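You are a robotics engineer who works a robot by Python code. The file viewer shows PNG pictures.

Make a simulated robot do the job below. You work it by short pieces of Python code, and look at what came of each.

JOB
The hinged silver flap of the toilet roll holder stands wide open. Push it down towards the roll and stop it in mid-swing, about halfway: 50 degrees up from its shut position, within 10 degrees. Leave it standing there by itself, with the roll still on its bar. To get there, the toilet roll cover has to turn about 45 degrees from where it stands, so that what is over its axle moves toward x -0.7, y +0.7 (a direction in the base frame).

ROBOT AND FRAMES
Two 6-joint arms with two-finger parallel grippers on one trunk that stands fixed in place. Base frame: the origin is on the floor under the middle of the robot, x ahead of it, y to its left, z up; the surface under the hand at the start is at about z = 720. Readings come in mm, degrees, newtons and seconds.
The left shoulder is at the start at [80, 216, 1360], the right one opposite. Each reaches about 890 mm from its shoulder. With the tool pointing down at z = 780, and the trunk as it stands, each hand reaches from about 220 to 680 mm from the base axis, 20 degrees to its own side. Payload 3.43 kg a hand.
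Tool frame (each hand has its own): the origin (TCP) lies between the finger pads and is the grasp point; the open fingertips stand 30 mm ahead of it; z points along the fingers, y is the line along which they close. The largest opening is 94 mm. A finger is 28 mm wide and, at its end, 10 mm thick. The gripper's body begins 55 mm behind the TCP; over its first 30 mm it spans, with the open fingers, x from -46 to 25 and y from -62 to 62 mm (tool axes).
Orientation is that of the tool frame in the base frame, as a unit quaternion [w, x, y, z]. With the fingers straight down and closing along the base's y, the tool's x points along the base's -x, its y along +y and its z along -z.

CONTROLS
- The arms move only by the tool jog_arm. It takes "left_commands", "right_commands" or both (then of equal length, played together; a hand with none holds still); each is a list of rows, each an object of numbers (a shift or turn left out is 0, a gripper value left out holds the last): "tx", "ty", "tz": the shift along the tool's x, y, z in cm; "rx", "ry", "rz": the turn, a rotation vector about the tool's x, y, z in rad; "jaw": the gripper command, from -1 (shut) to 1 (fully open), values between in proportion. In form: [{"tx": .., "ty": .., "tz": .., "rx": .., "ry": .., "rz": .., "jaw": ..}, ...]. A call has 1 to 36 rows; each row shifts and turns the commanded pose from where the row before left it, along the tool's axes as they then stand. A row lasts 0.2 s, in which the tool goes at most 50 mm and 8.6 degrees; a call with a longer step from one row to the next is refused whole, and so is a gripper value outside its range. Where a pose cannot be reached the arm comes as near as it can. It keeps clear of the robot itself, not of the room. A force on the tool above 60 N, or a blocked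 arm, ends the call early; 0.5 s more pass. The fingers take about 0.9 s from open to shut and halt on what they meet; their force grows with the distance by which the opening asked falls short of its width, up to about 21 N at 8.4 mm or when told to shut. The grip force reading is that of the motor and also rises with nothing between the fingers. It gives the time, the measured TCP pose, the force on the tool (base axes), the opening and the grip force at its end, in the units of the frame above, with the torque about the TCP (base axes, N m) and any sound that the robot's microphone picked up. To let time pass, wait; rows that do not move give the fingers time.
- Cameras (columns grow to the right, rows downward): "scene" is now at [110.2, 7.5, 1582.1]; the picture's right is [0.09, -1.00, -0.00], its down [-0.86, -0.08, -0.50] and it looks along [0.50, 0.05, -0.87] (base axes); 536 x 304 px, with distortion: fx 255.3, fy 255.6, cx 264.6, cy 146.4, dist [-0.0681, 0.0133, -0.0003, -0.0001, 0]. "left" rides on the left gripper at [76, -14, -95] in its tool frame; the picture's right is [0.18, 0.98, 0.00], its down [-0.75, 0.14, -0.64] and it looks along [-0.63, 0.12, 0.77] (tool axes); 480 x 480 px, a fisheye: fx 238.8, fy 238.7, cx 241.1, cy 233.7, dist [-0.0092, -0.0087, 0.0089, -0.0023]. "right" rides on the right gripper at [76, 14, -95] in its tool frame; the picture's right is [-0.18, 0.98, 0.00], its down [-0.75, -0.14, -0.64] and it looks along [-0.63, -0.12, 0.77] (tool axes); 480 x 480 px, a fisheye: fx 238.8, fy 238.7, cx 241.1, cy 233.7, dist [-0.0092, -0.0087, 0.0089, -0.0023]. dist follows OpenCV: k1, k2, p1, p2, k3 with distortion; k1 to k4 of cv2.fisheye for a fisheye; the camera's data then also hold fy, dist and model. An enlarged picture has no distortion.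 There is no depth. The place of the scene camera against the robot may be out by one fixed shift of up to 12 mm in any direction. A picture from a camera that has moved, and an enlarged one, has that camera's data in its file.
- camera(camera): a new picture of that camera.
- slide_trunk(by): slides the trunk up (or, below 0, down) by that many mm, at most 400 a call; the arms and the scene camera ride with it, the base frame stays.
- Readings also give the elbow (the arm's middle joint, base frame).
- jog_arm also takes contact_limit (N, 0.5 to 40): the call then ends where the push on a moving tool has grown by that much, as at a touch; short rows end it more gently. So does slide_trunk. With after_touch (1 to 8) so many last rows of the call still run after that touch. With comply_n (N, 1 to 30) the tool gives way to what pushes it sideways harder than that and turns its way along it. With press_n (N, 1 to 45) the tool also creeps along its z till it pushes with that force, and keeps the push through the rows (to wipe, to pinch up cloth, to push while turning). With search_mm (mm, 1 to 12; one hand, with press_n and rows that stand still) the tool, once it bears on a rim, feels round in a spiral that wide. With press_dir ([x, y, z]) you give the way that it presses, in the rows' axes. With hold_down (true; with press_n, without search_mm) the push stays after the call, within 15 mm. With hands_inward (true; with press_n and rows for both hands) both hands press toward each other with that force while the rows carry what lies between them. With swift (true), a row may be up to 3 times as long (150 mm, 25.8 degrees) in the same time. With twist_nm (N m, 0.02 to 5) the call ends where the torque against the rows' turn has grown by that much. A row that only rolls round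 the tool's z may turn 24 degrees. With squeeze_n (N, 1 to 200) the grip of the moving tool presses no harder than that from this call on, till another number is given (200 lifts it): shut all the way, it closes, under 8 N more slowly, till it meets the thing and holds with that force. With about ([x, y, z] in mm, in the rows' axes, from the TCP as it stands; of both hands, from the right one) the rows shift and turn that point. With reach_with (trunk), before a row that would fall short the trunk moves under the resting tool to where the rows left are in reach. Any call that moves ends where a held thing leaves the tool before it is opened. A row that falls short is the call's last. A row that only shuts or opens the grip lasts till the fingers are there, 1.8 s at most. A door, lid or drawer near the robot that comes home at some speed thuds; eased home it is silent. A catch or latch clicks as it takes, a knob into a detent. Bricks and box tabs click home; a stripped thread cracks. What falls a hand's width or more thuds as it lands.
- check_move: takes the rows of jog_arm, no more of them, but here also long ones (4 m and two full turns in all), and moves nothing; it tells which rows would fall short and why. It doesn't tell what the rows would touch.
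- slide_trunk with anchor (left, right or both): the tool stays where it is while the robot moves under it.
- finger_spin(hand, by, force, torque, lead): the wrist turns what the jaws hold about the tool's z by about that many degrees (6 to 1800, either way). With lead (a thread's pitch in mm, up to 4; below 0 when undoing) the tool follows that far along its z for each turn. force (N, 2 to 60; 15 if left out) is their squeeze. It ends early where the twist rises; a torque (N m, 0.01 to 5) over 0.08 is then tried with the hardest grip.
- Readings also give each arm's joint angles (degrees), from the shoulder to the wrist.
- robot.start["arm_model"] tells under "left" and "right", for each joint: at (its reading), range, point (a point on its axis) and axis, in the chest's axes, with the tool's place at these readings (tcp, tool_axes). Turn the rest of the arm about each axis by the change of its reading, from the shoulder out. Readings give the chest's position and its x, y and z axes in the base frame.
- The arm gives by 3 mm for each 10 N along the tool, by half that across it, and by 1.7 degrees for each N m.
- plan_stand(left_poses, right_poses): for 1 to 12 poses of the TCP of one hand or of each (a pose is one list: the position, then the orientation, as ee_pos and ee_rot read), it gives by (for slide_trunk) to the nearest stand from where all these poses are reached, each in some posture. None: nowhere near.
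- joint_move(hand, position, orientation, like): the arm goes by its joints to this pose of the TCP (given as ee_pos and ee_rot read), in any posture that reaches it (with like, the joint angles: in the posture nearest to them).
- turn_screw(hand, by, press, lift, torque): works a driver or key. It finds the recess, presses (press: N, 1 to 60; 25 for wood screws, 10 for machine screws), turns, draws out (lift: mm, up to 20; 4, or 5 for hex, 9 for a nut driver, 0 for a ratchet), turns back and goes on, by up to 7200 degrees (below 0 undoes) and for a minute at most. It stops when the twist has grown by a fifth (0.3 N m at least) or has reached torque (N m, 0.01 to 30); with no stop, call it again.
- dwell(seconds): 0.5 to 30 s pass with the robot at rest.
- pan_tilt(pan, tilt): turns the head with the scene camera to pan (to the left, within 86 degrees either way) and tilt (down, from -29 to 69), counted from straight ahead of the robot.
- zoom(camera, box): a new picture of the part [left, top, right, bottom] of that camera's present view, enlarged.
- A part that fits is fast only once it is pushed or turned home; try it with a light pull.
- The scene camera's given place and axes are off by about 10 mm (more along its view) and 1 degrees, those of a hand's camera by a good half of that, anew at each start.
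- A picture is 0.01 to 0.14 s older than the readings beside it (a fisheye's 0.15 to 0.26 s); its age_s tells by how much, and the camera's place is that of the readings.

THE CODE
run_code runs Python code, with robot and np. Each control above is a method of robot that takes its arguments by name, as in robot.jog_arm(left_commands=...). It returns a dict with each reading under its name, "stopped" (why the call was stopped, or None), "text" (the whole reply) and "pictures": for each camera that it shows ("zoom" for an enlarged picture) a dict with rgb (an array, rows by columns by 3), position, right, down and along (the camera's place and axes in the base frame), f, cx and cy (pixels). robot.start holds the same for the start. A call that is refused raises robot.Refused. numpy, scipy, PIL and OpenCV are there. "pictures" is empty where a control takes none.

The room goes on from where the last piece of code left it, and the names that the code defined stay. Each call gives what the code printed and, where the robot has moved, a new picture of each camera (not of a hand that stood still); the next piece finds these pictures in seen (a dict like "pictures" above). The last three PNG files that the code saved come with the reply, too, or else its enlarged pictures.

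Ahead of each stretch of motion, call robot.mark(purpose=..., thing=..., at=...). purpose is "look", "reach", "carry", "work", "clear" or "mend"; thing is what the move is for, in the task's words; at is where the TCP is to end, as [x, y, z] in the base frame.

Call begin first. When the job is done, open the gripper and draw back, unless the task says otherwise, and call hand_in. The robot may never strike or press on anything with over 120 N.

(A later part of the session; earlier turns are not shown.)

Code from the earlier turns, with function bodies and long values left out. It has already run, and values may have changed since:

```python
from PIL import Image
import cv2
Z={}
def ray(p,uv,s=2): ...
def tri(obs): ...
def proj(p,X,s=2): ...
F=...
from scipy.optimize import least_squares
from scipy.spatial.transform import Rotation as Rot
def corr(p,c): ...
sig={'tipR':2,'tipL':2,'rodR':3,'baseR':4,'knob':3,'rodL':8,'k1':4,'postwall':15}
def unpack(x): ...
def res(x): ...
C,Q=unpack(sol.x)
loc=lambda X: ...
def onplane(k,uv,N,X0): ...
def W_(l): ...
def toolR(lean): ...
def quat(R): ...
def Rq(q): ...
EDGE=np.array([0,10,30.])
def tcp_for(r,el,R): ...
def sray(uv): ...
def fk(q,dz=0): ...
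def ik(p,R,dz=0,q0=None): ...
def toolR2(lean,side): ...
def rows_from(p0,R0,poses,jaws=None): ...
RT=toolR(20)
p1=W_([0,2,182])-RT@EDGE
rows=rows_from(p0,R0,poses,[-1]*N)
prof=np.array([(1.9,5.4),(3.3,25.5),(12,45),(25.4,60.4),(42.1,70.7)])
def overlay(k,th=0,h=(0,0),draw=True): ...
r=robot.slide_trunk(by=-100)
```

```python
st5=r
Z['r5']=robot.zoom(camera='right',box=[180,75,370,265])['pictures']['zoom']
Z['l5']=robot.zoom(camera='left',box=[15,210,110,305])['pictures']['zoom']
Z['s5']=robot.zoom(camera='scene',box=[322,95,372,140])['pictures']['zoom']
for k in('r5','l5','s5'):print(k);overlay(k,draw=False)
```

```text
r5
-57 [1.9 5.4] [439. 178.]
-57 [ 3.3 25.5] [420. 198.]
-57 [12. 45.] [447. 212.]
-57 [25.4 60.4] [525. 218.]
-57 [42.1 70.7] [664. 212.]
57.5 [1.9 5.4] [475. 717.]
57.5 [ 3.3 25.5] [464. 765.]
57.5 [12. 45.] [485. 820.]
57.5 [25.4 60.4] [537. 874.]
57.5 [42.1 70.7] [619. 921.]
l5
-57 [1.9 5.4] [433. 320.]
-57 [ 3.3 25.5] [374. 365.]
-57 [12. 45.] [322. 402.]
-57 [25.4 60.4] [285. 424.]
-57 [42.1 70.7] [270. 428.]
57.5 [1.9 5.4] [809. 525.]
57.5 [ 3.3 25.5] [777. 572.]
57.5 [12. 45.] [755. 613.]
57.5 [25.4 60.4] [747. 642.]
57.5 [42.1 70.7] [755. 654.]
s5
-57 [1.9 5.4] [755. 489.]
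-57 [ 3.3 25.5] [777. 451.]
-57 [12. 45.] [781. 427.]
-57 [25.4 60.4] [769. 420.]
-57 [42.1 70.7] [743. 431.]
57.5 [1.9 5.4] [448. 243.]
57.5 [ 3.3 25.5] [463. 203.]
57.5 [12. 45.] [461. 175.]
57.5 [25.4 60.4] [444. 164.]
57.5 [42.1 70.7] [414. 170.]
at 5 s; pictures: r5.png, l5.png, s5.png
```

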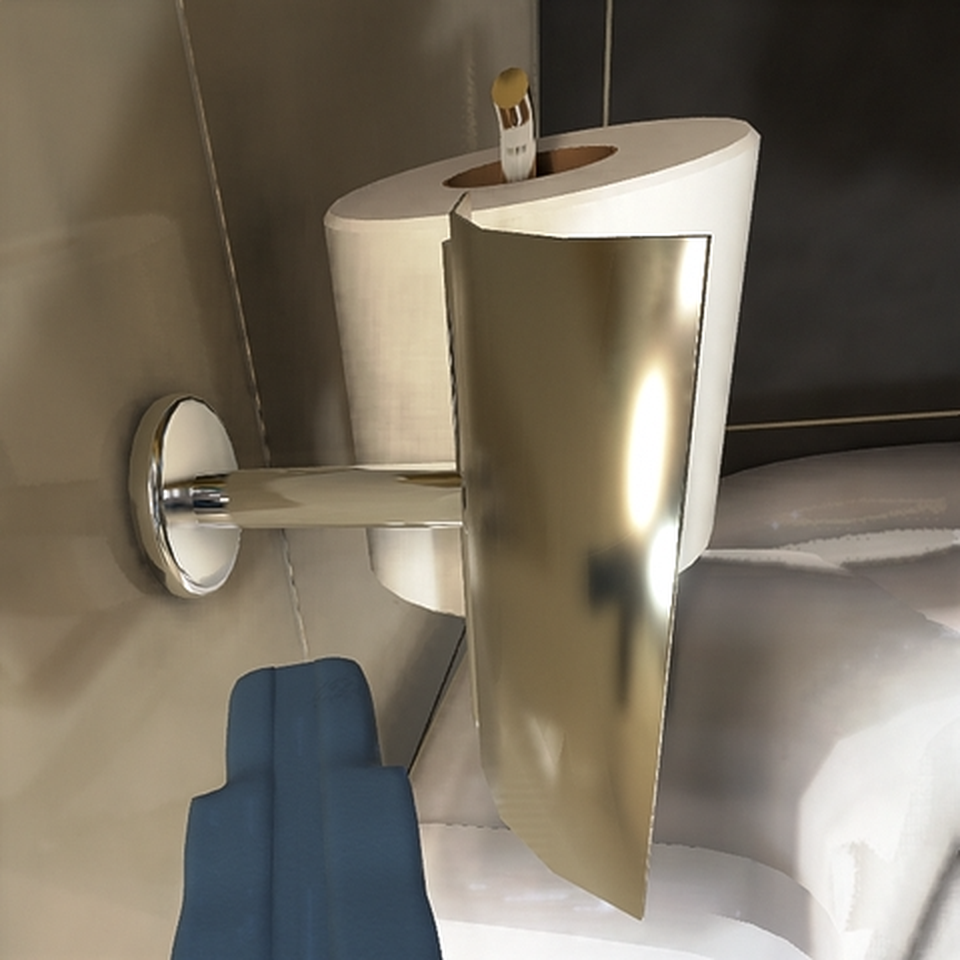

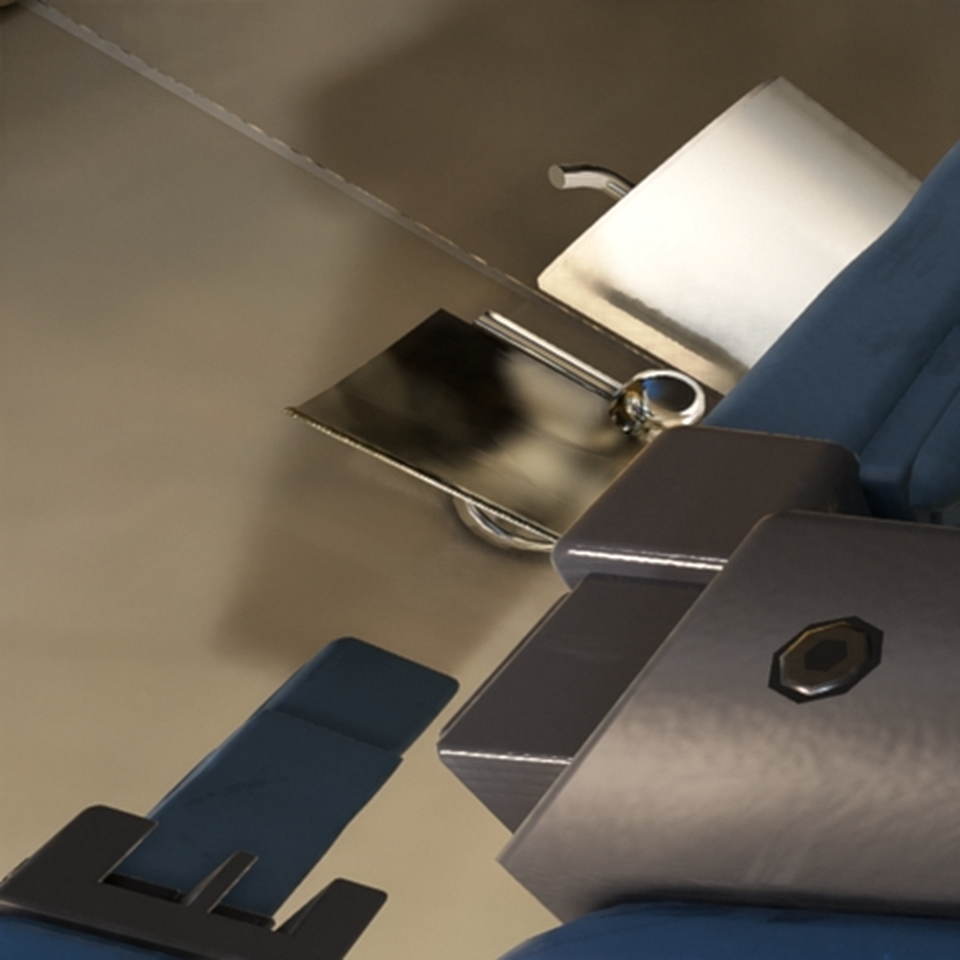

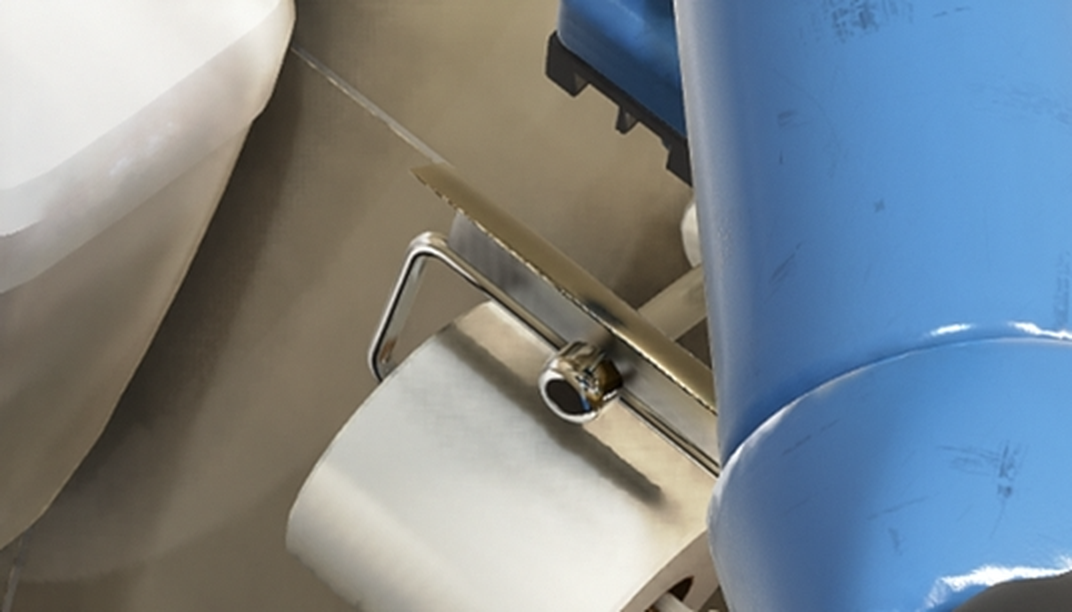

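```python
def corr(p,c):
    B=np.column_stack([p['right'],p['down'],p['along']])
    R=Rot.from_rotvec(B@np.radians(c[3:])).as_matrix()
    q=dict(p);q['position']=p['position']+B@c[:3]
    for k in('right','down','along'):q[k]=R@p[k]
    return q
F['tipR'].update(r4=(644,250),r5=(711,236),l5=(287,411))
F['tipL'].update(r4=(585,912),r5=(643,920),s5=(411,169))
F['rodR'].update(r4=(412,294),l5=(484,317))
F['baseR'].update(r4=(429,246),r5=(467,193),l5=(441,309));F['baseR'].pop('s2')
F['knob'].update(l5=(673,389),s5=(565,396))
F['k1']={'r2':(262,347),'r5':(563,237),'r4':(530,262)}
F['hook']={'r4':(456,160),'r5':(510,88),'l5':(557,178),'l2':(487,137),'r':(232,316)}
names=['tipR','tipL','rodR','baseR','knob','k1','hook'];sig.update(hook=3,baseR=2.5,k1=6)
pics=sorted({k for nme in names for k in F[nme]})
p5=np.array(st5['right_ee_pos']);R5=Rq(st5['right_ee_rot'])
def res2(x):
    C,Q=unpack(x);r=[];E=x[18+3*len(names):].reshape(-1,6)
    cam={k:corr(Z[k],C[k[0]]+E[i]) for i,k in enumerate(pics)}
    for nm in names:
        for k,uv in F[nm].items(): r+=list((proj(cam[k],Q[nm])-uv)/sig[nm])
    r+=list((proj(cam['l5'],p5+R5@[0,8,30])-[402,657])/6)
    r+=list((proj(cam['r5'],p5+R5@[13,0,29])-[296,662])/12)
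    r+=list(C['s']/[7,7,12,.7,.7,.7])+list(C['r']/[3.5,3.5,5,.4,.4,.4])+list(C['l']/[3.5,3.5,5,.4,.4,.4])
    r+=list((E/[.6,.6,.6,.08,.08,.08]).ravel())
    r+=[(Q['tipR'][2]-Q['tipL'][2])/.3]
    return np.array(r)
Q['hook']=tri(F['hook'])[0]
x0=np.concatenate([np.zeros(18)]+[Q[k] for k in names]+[np.zeros(6*len(pics))])
sol=least_squares(res2,x0);C,Q=unpack(sol.x);print(sol.cost,{k:v.round(2) for k,v in C.items()})
E=dict(zip(pics,sol.x[18+3*len(names):].reshape(-1,6)))
a=Q['tipL']-Q['tipR'];print(np.linalg.norm(a),np.degrees(np.arctan2(a[1],a[0])));a[2]=0;a/=np.linalg.norm(a);n=np.array([-a[1],a[0],0])
O=Q['rodR']+a*((Q['knob']-Q['rodR'])@a);print('O',O)
for k in names:print(k,Q[k].round(1),loc(Q[k]).round(1))
for uv in [(149,182),(163,258),(203,316),(262,347),(335,346)]:
    print(loc(onplane('r2',uv,a,Q['tipR'])).round(1))
print('edge now',loc(p5+R5@EDGE))
for uv in [(232,680),(362,665),(380,765),(405,768),(192,798),(226,785)]:
    print(uv,(R5.T@(onplane('r5',uv,R5[:,0],p5+R5@[14,0,0])-p5)).round(1))
```

```text
19.322792231119923 {'s': array([ 0.98, -0.34, -0.46,  0.37,  0.18, -0.16]), 'r': array([-3.39, -6.18,  2.48,  0.02,  0.21, -0.23]), 'l': array([ 5.66, -2.81, -0.66,  0.36,  0.33,  0.1 ])}
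115.53385811226575 45.32664301982666
O [ 734.20109012 -286.95997663  662.6415356 ]
tipR [ 661.9 -296.7  735.8] [-57.8  44.6  73.2]
tipL [ 743.1 -214.5  735.8] [57.8 44.6 73.1]
rodR [ 699.5 -322.   662.6] [-49.3   0.    0. ]
baseR [ 691.1 -325.7  669.2] [-57.8   3.4   6.6]
knob [ 722.8 -275.7  664. ] [-0.  16.   1.4]
k1 [ 674.2 -309.   725. ] [-57.8  27.2  62.4]
hook [ 685.7 -334.5  607.5] [-67.9   1.1 -55.2]
[-57.8   3.    6.4]
[-57.8   4.3  26.8]
[-57.8  13.   46.5]
[-57.8  26.6  62.2]
[-57.8  43.4  72.7]
edge now [-1.6191595   3.48632719 94.04804043]
(232, 680) [14.  -9.5 27.4]
(362, 665) [14.   9.6 25.7]
(380, 765) [14.  10.2  1.3]
(405, 768) [14.  13.1 -0.1]
(192, 798) [ 14.  -13.4   0.2]
(226, 785) [14.  -9.1  1.8]
at 5 s; pictures: none, as the robot has not moved
```

```python
RT=toolR(20)
def arc(r,e):return np.array([0,r*np.cos(np.radians(e)),r*np.sin(np.radians(e))])
way=[(91,87),(86,85.5),(81,83.5),(76,81),(72,77.5),(69,73.5)]+[(68,e) for e in np.linspace(70,28,13)]+[(68,26.5)]
poses=[(W_(arc(*w_))-RT@EDGE,RT) for w_ in way]
rows=rows_from(p5,R5,poses)
ck=robot.check_move(right_commands=rows)['text'];print(ck)
if 'every row is in reach' in ck:
    robot.mark(purpose='work',thing='silver flap of the toilet roll holder',at=[float(v) for v in poses[-1][0]])
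    r=robot.jog_arm(right_commands=rows,contact_limit=12);print(r['text']);print(poses[-1][0])
    Z['r6']=robot.zoom(camera='right',box=[130,75,350,295])['pictures']['zoom']
    Z['l6']=robot.zoom(camera='left',box=[15,210,110,305])['pictures']['zoom']
    Z['s6']=robot.zoom(camera='scene',box=[322,95,372,140])['pictures']['zoom']
    for k in('r6','l6','s6'):
        im=Image.fromarray(Z[k]['rgb']); im.resize((im.width*2,im.height*2),Image.LANCZOS).save(k+'.png')
```

```text
every row is in reach
t: 9.4
left_ee_pos: [496.2, -5.1, 826.8]
left_ee_rot: [-0.001, 0.0, 1.0, 0.0]
left_contact_force: [-0.4, 0.4, 0.0]
left_torque: [0.01, -0.01, 0.03]
left_opening: 93.9
left_grasp_force: 0.0
left_joint angles: [-27.9, 21.4, 0.0, 92.9, 0.0, -114.3, 27.9]
left_elbow: [228.9, 138.8, 934.9]
right_ee_pos: [690.0, -242.7, 721.6]
right_ee_rot: [0.068, -0.378, 0.909, -0.16]
right_contact_force: [0.1, -0.8, -0.5]
right_torque: [-0.03, 0.0, -0.02]
right_opening: 0.1
right_grasp_force: 16.7
right_joint angles: [-2.2, 37.3, 0.0, 45.2, -15.4, -69.2, -39.1]
right_elbow: [330.8, -204.1, 994.5]
right joints allow a turn about the tool's z of: [210.0, -130.0]
trunk travel left (down, up): [-591.0, 249.0]
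chest position: [0.1, -2.0, 1259.6]
chest axes: [[1.0, 0.0, -0.0003], [0.0, 1.0, 0.0], [0.0003, 0.0, 1.0]]
head pan, tilt: [5.3, 60.0]
[ 690.31092215 -243.56741257  724.59396695]
at 9 s; pictures: scene, right, r6.png, l6.png, s6.png
```

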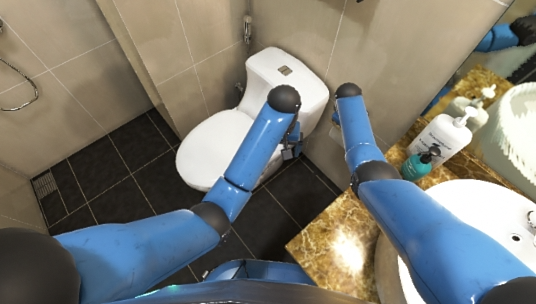

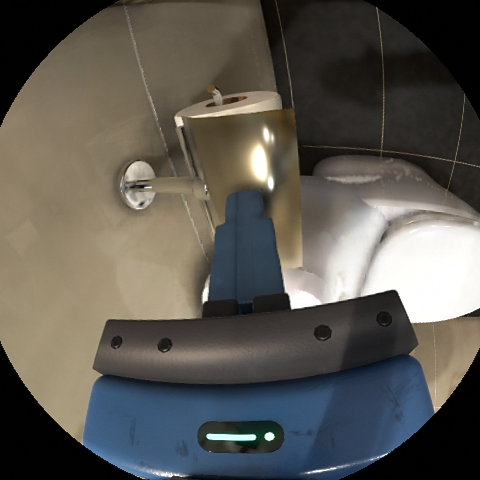

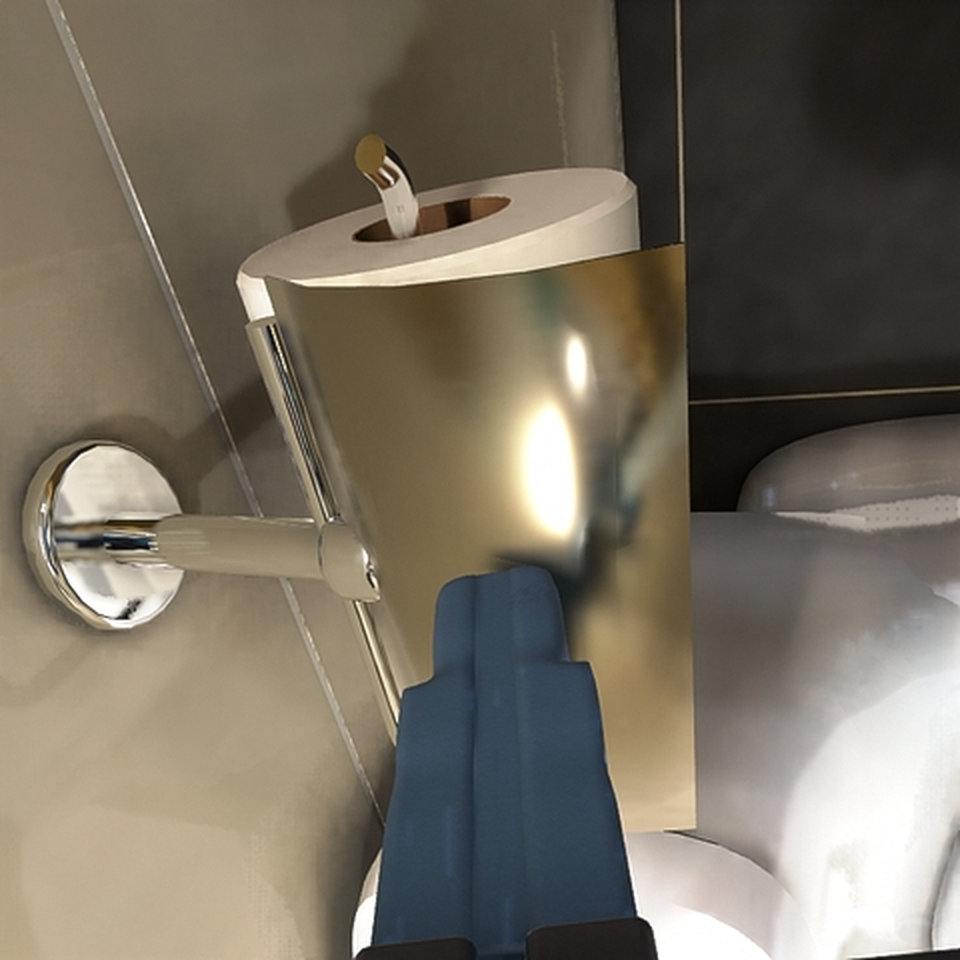

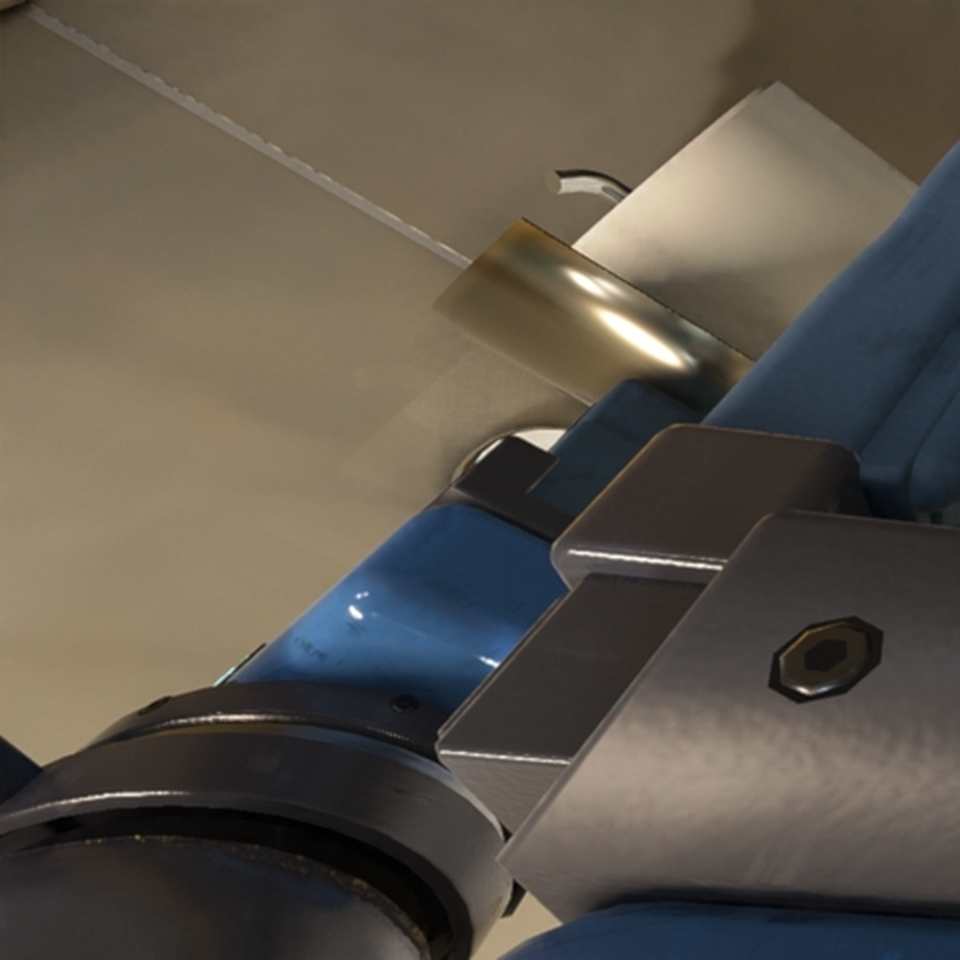

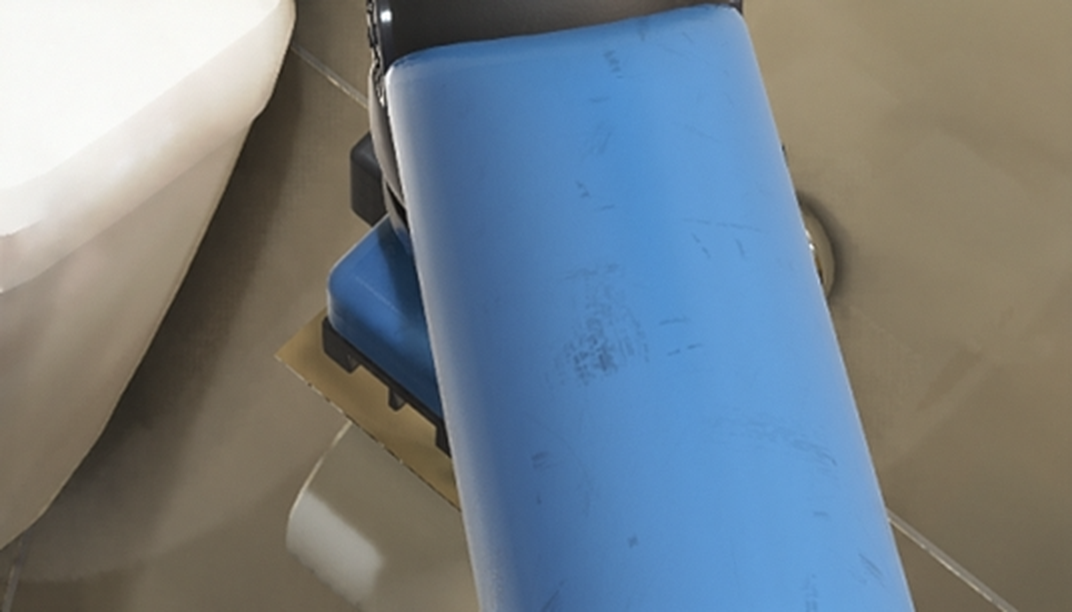

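```python
st6=r
def tric(obs):
    A=np.zeros((3,3));b=np.zeros(3);R=[]
    for k,uv in obs.items():
        o,d=ray(corr(Z[k],C[k[0]]),uv);Mx=np.eye(3)-np.outer(d,d);A+=Mx;b+=Mx@o;R.append((o,Mx))
    X=np.linalg.solve(A,b);return X,[round(float(np.linalg.norm(Mx@(X-o))),1) for o,Mx in R]
el=lambda l:np.degrees(np.arctan2(l[2],l[1]))
def measure(G):
    for nm,o in G.items():
        l0=loc(Q[nm])
        if len(o)>1:
            X,e=tric(o);l=loc(X);print(nm,l.round(1),e,'r',np.hypot(l[1],l[2]).round(1),'was',np.hypot(l0[1],l0[2]).round(1),'turn',(el(l0)-el(l)).round(1))
        for k,uv in o.items():
            ths=np.arange(0,95,.1);d=[np.linalg.norm(proj(corr(Z[k],C[k[0]]),W_(arc(np.hypot(l0[1],l0[2]),el(l0)-t)+[l0[0],0,0]))-uv) for t in ths]
            print('   ',k,ths[np.argmin(d)].round(1),min(d).round(1))
measure({'tipR':{'r6':(685,242),'l6':(523,217)},'tipL':{'r6':(696,828),'s6':(274,355)}})
print(proj(corr(Z['r6'],C['r']),Q['rodR']),(260,322),proj(corr(Z['r6'],C['r']),Q['hook']),(370,154))
print(loc(np.array(st6['right_ee_pos'])+Rq(st6['right_ee_rot'])@EDGE))
```

```text
tipR [-57.8  86.1  23.9] [0.7, 0.7] r 89.4 was 85.7 turn 43.1
    r6 46.3 17.3
    l6 43.9 4.8
tipL [57.2 85.1 22.3] [0.0, 0.0] r 87.9 was 85.6 turn 43.9
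    r6 44.6 9.2
    s6 45.2 1.4
[255.17279355 316.42695104] (260, 322) [358.85953483 151.29778813] (370, 154)
[ 0.48034576 61.6701916  27.34804043]
at 9 s; pictures: none, as the robot has not moved
```

```python
p6=np.array(st6['right_ee_pos']);R6=Rq(st6['right_ee_rot'])
steps=[.5,1.2,2,2.5,2.5,2.2,1.7,1,.4];jaws=[-1,-1,-1,1,1,1,1,1,1]
rows=[dict(tz=-s,jaw=j) for s,j in zip(steps,jaws)]
ck=robot.check_move(right_commands=rows)['text'];print(ck)
if 'every row is in reach' in ck:
    robot.mark(purpose='clear',thing='silver flap of the toilet roll holder',at=[float(v) for v in p6-R6[:,2]*10*sum(steps)])
    r=robot.jog_arm(right_commands=rows);print(r['text'])
    Z['r7']=robot.zoom(camera='right',box=[150,60,330,240])['pictures']['zoom']
    Z['l7']=robot.zoom(camera='left',box=[15,210,110,305])['pictures']['zoom']
    robot.dwell(seconds=2)
    Z['l8']=robot.zoom(camera='left',box=[15,210,110,305])['pictures']['zoom']
    for k in('r7','l7','l8'):
        im=Image.fromarray(Z[k]['rgb']); im.resize((im.width*2,im.height*2),Image.LANCZOS).save(k+'.png')
```

```text
every row is in reach
t: 11.7
left_ee_pos: [496.2, -5.1, 826.8]
left_ee_rot: [-0.001, 0.0, 1.0, 0.0]
left_contact_force: [-0.6, 0.6, 0.4]
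left_torque: [0.0, 0.01, 0.0]
left_opening: 93.9
left_grasp_force: 0.1
left_joint angles: [-27.9, 21.4, 0.0, 92.9, 0.0, -114.3, 27.9]
left_elbow: [228.9, 138.8, 934.9]
right_ee_pos: [656.1, -207.5, 854.1]
right_ee_rot: [0.065, -0.38, 0.909, -0.16]
right_contact_force: [-0.1, 0.0, 0.1]
right_torque: [0.01, -0.02, 0.03]
right_opening: 94.1
right_grasp_force: 0.0
right_joint angles: [-6.0, 31.1, 0.0, 79.8, -15.6, -97.9, -43.3]
right_elbow: [299.0, -191.6, 967.2]
right joints allow a turn about the tool's z of: [210.0, -120.0]
trunk travel left (down, up): [-591.0, 249.0]
chest position: [0.1, -1.9, 1259.6]
chest axes: [[1.0, 0.0, -0.0003], [0.0, 1.0, 0.0], [0.0003, 0.0, 1.0]]
head pan, tilt: [5.3, 60.0]
at 14 s; pictures: scene, right, r7.png, l7.png, l8.png
```

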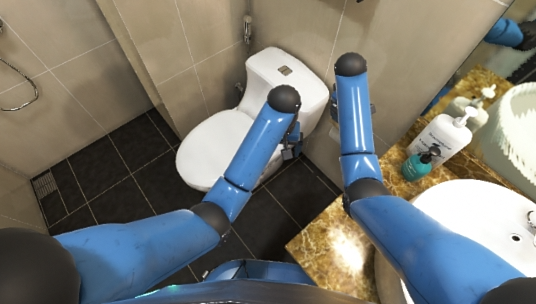

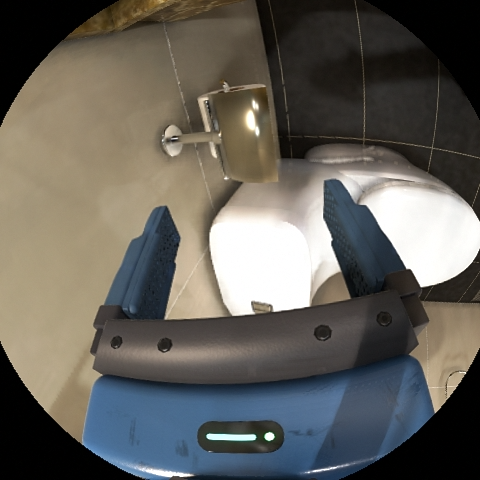

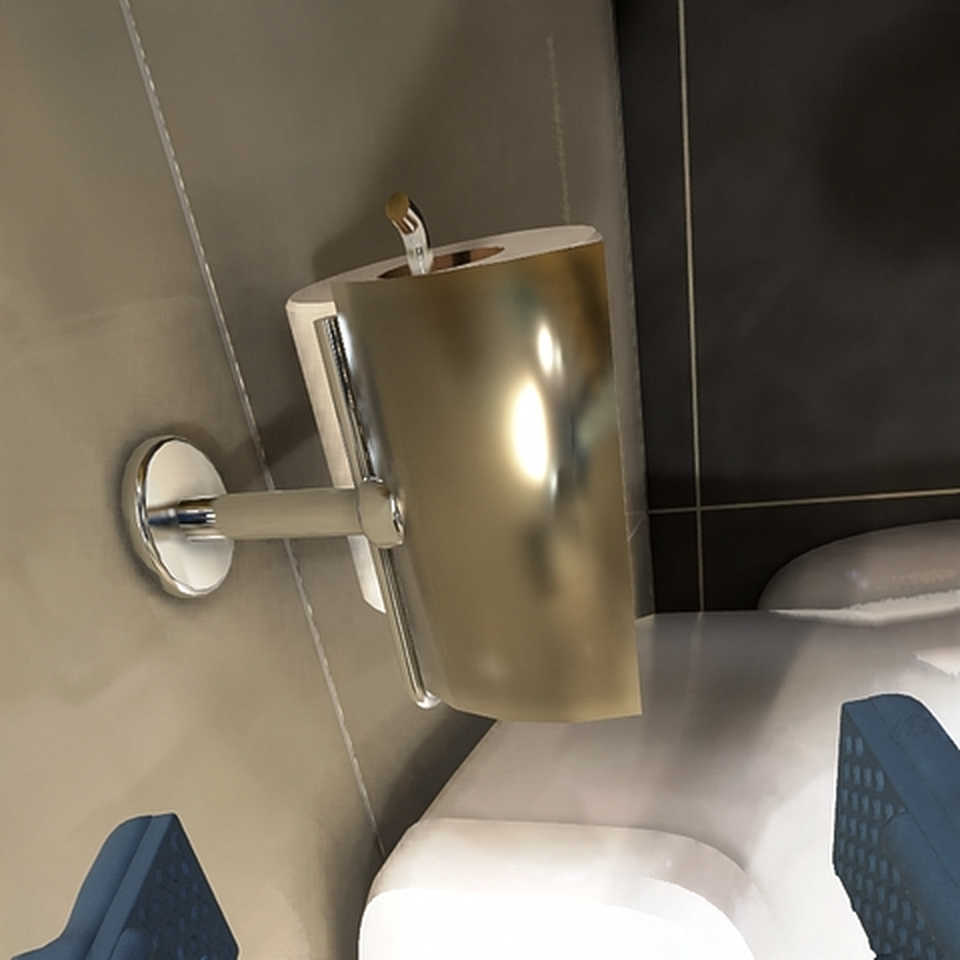

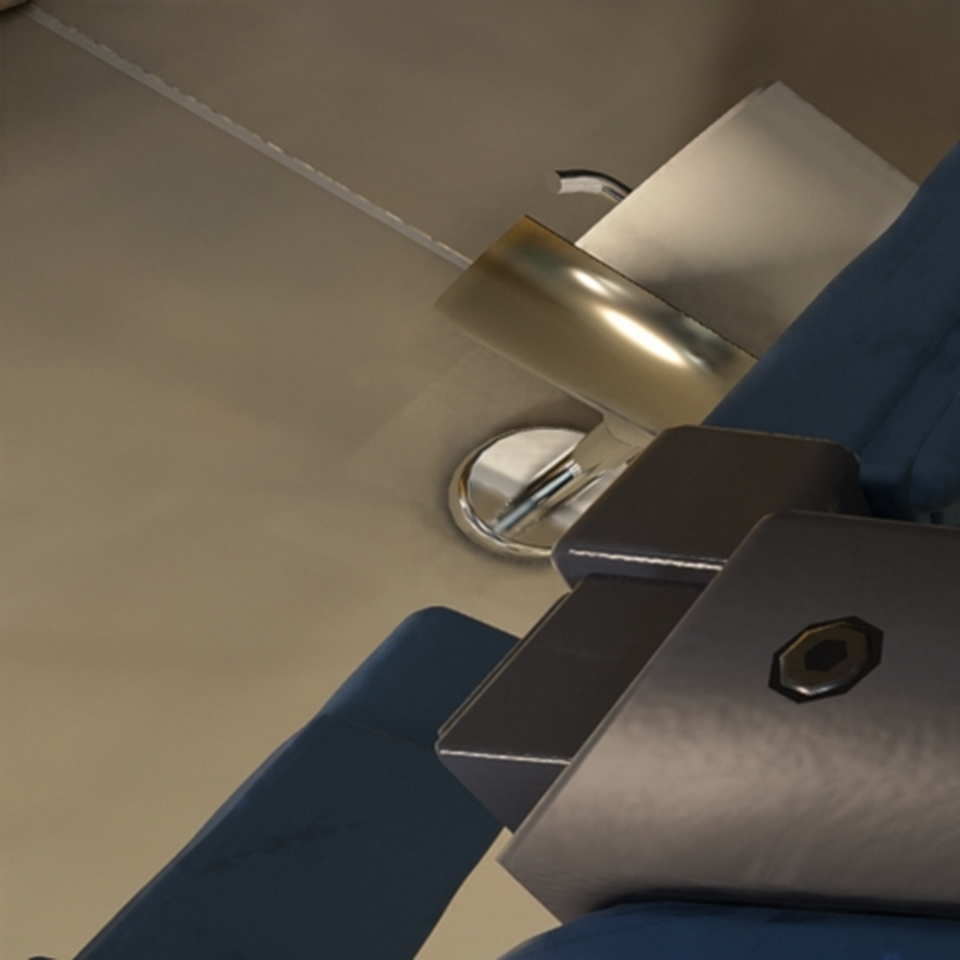

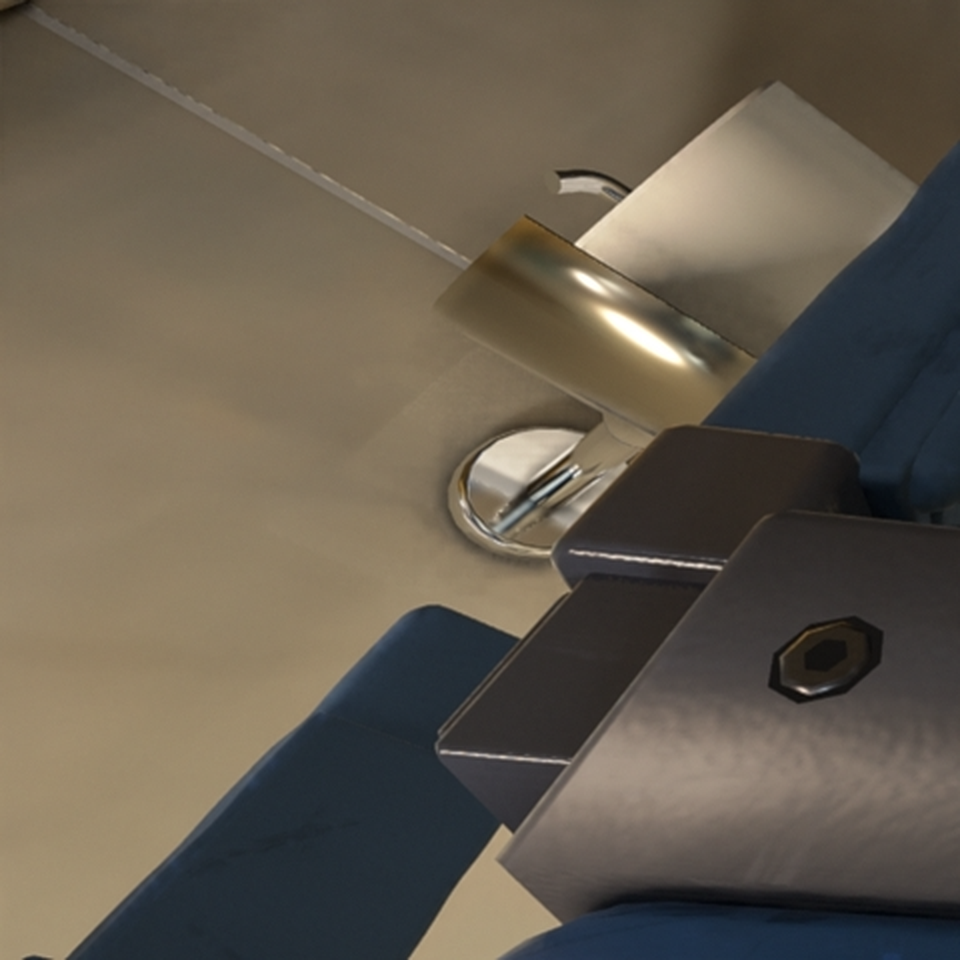

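```python
measure({'tipR':{'r7':(604,241),'l8':(526,214)},'tipL':{'r7':(641,714)}})
g=lambda k,b:cv2.cvtColor(Z[k]['rgb'],cv2.COLOR_RGB2GRAY).astype(np.float32)[b[1]:b[3],b[0]:b[2]]
for k0,k1 in(('l6','l7'),('l7','l8')):
    for nm,b in(('flap',(245,95,285,130)),('roll',(365,25,415,70))):
        Wm=np.eye(2,3,dtype=np.float32);_,Wm=cv2.findTransformECC(g(k0,b),g(k1,b),Wm,cv2.MOTION_TRANSLATION);print(k0,k1,nm,Wm[:,2].round(2))
```

```text
tipR [-58.7  81.7  19.3] [0.4, 0.4] r 83.9 was 85.7 turn 45.4
    r7 43.5 4.4
    l8 44.6 5.7
    r7 43.2 4.4
l6 l7 flap [ 1.7 -0.8]
l6 l7 roll [0.08 0.05]
l7 l8 flap [0.2  0.19]
l7 l8 roll [-0.09 -0.03]
at 14 s; pictures: none, as the robot has not moved
```

Request:
hand_in()

```text
Handed in.
```

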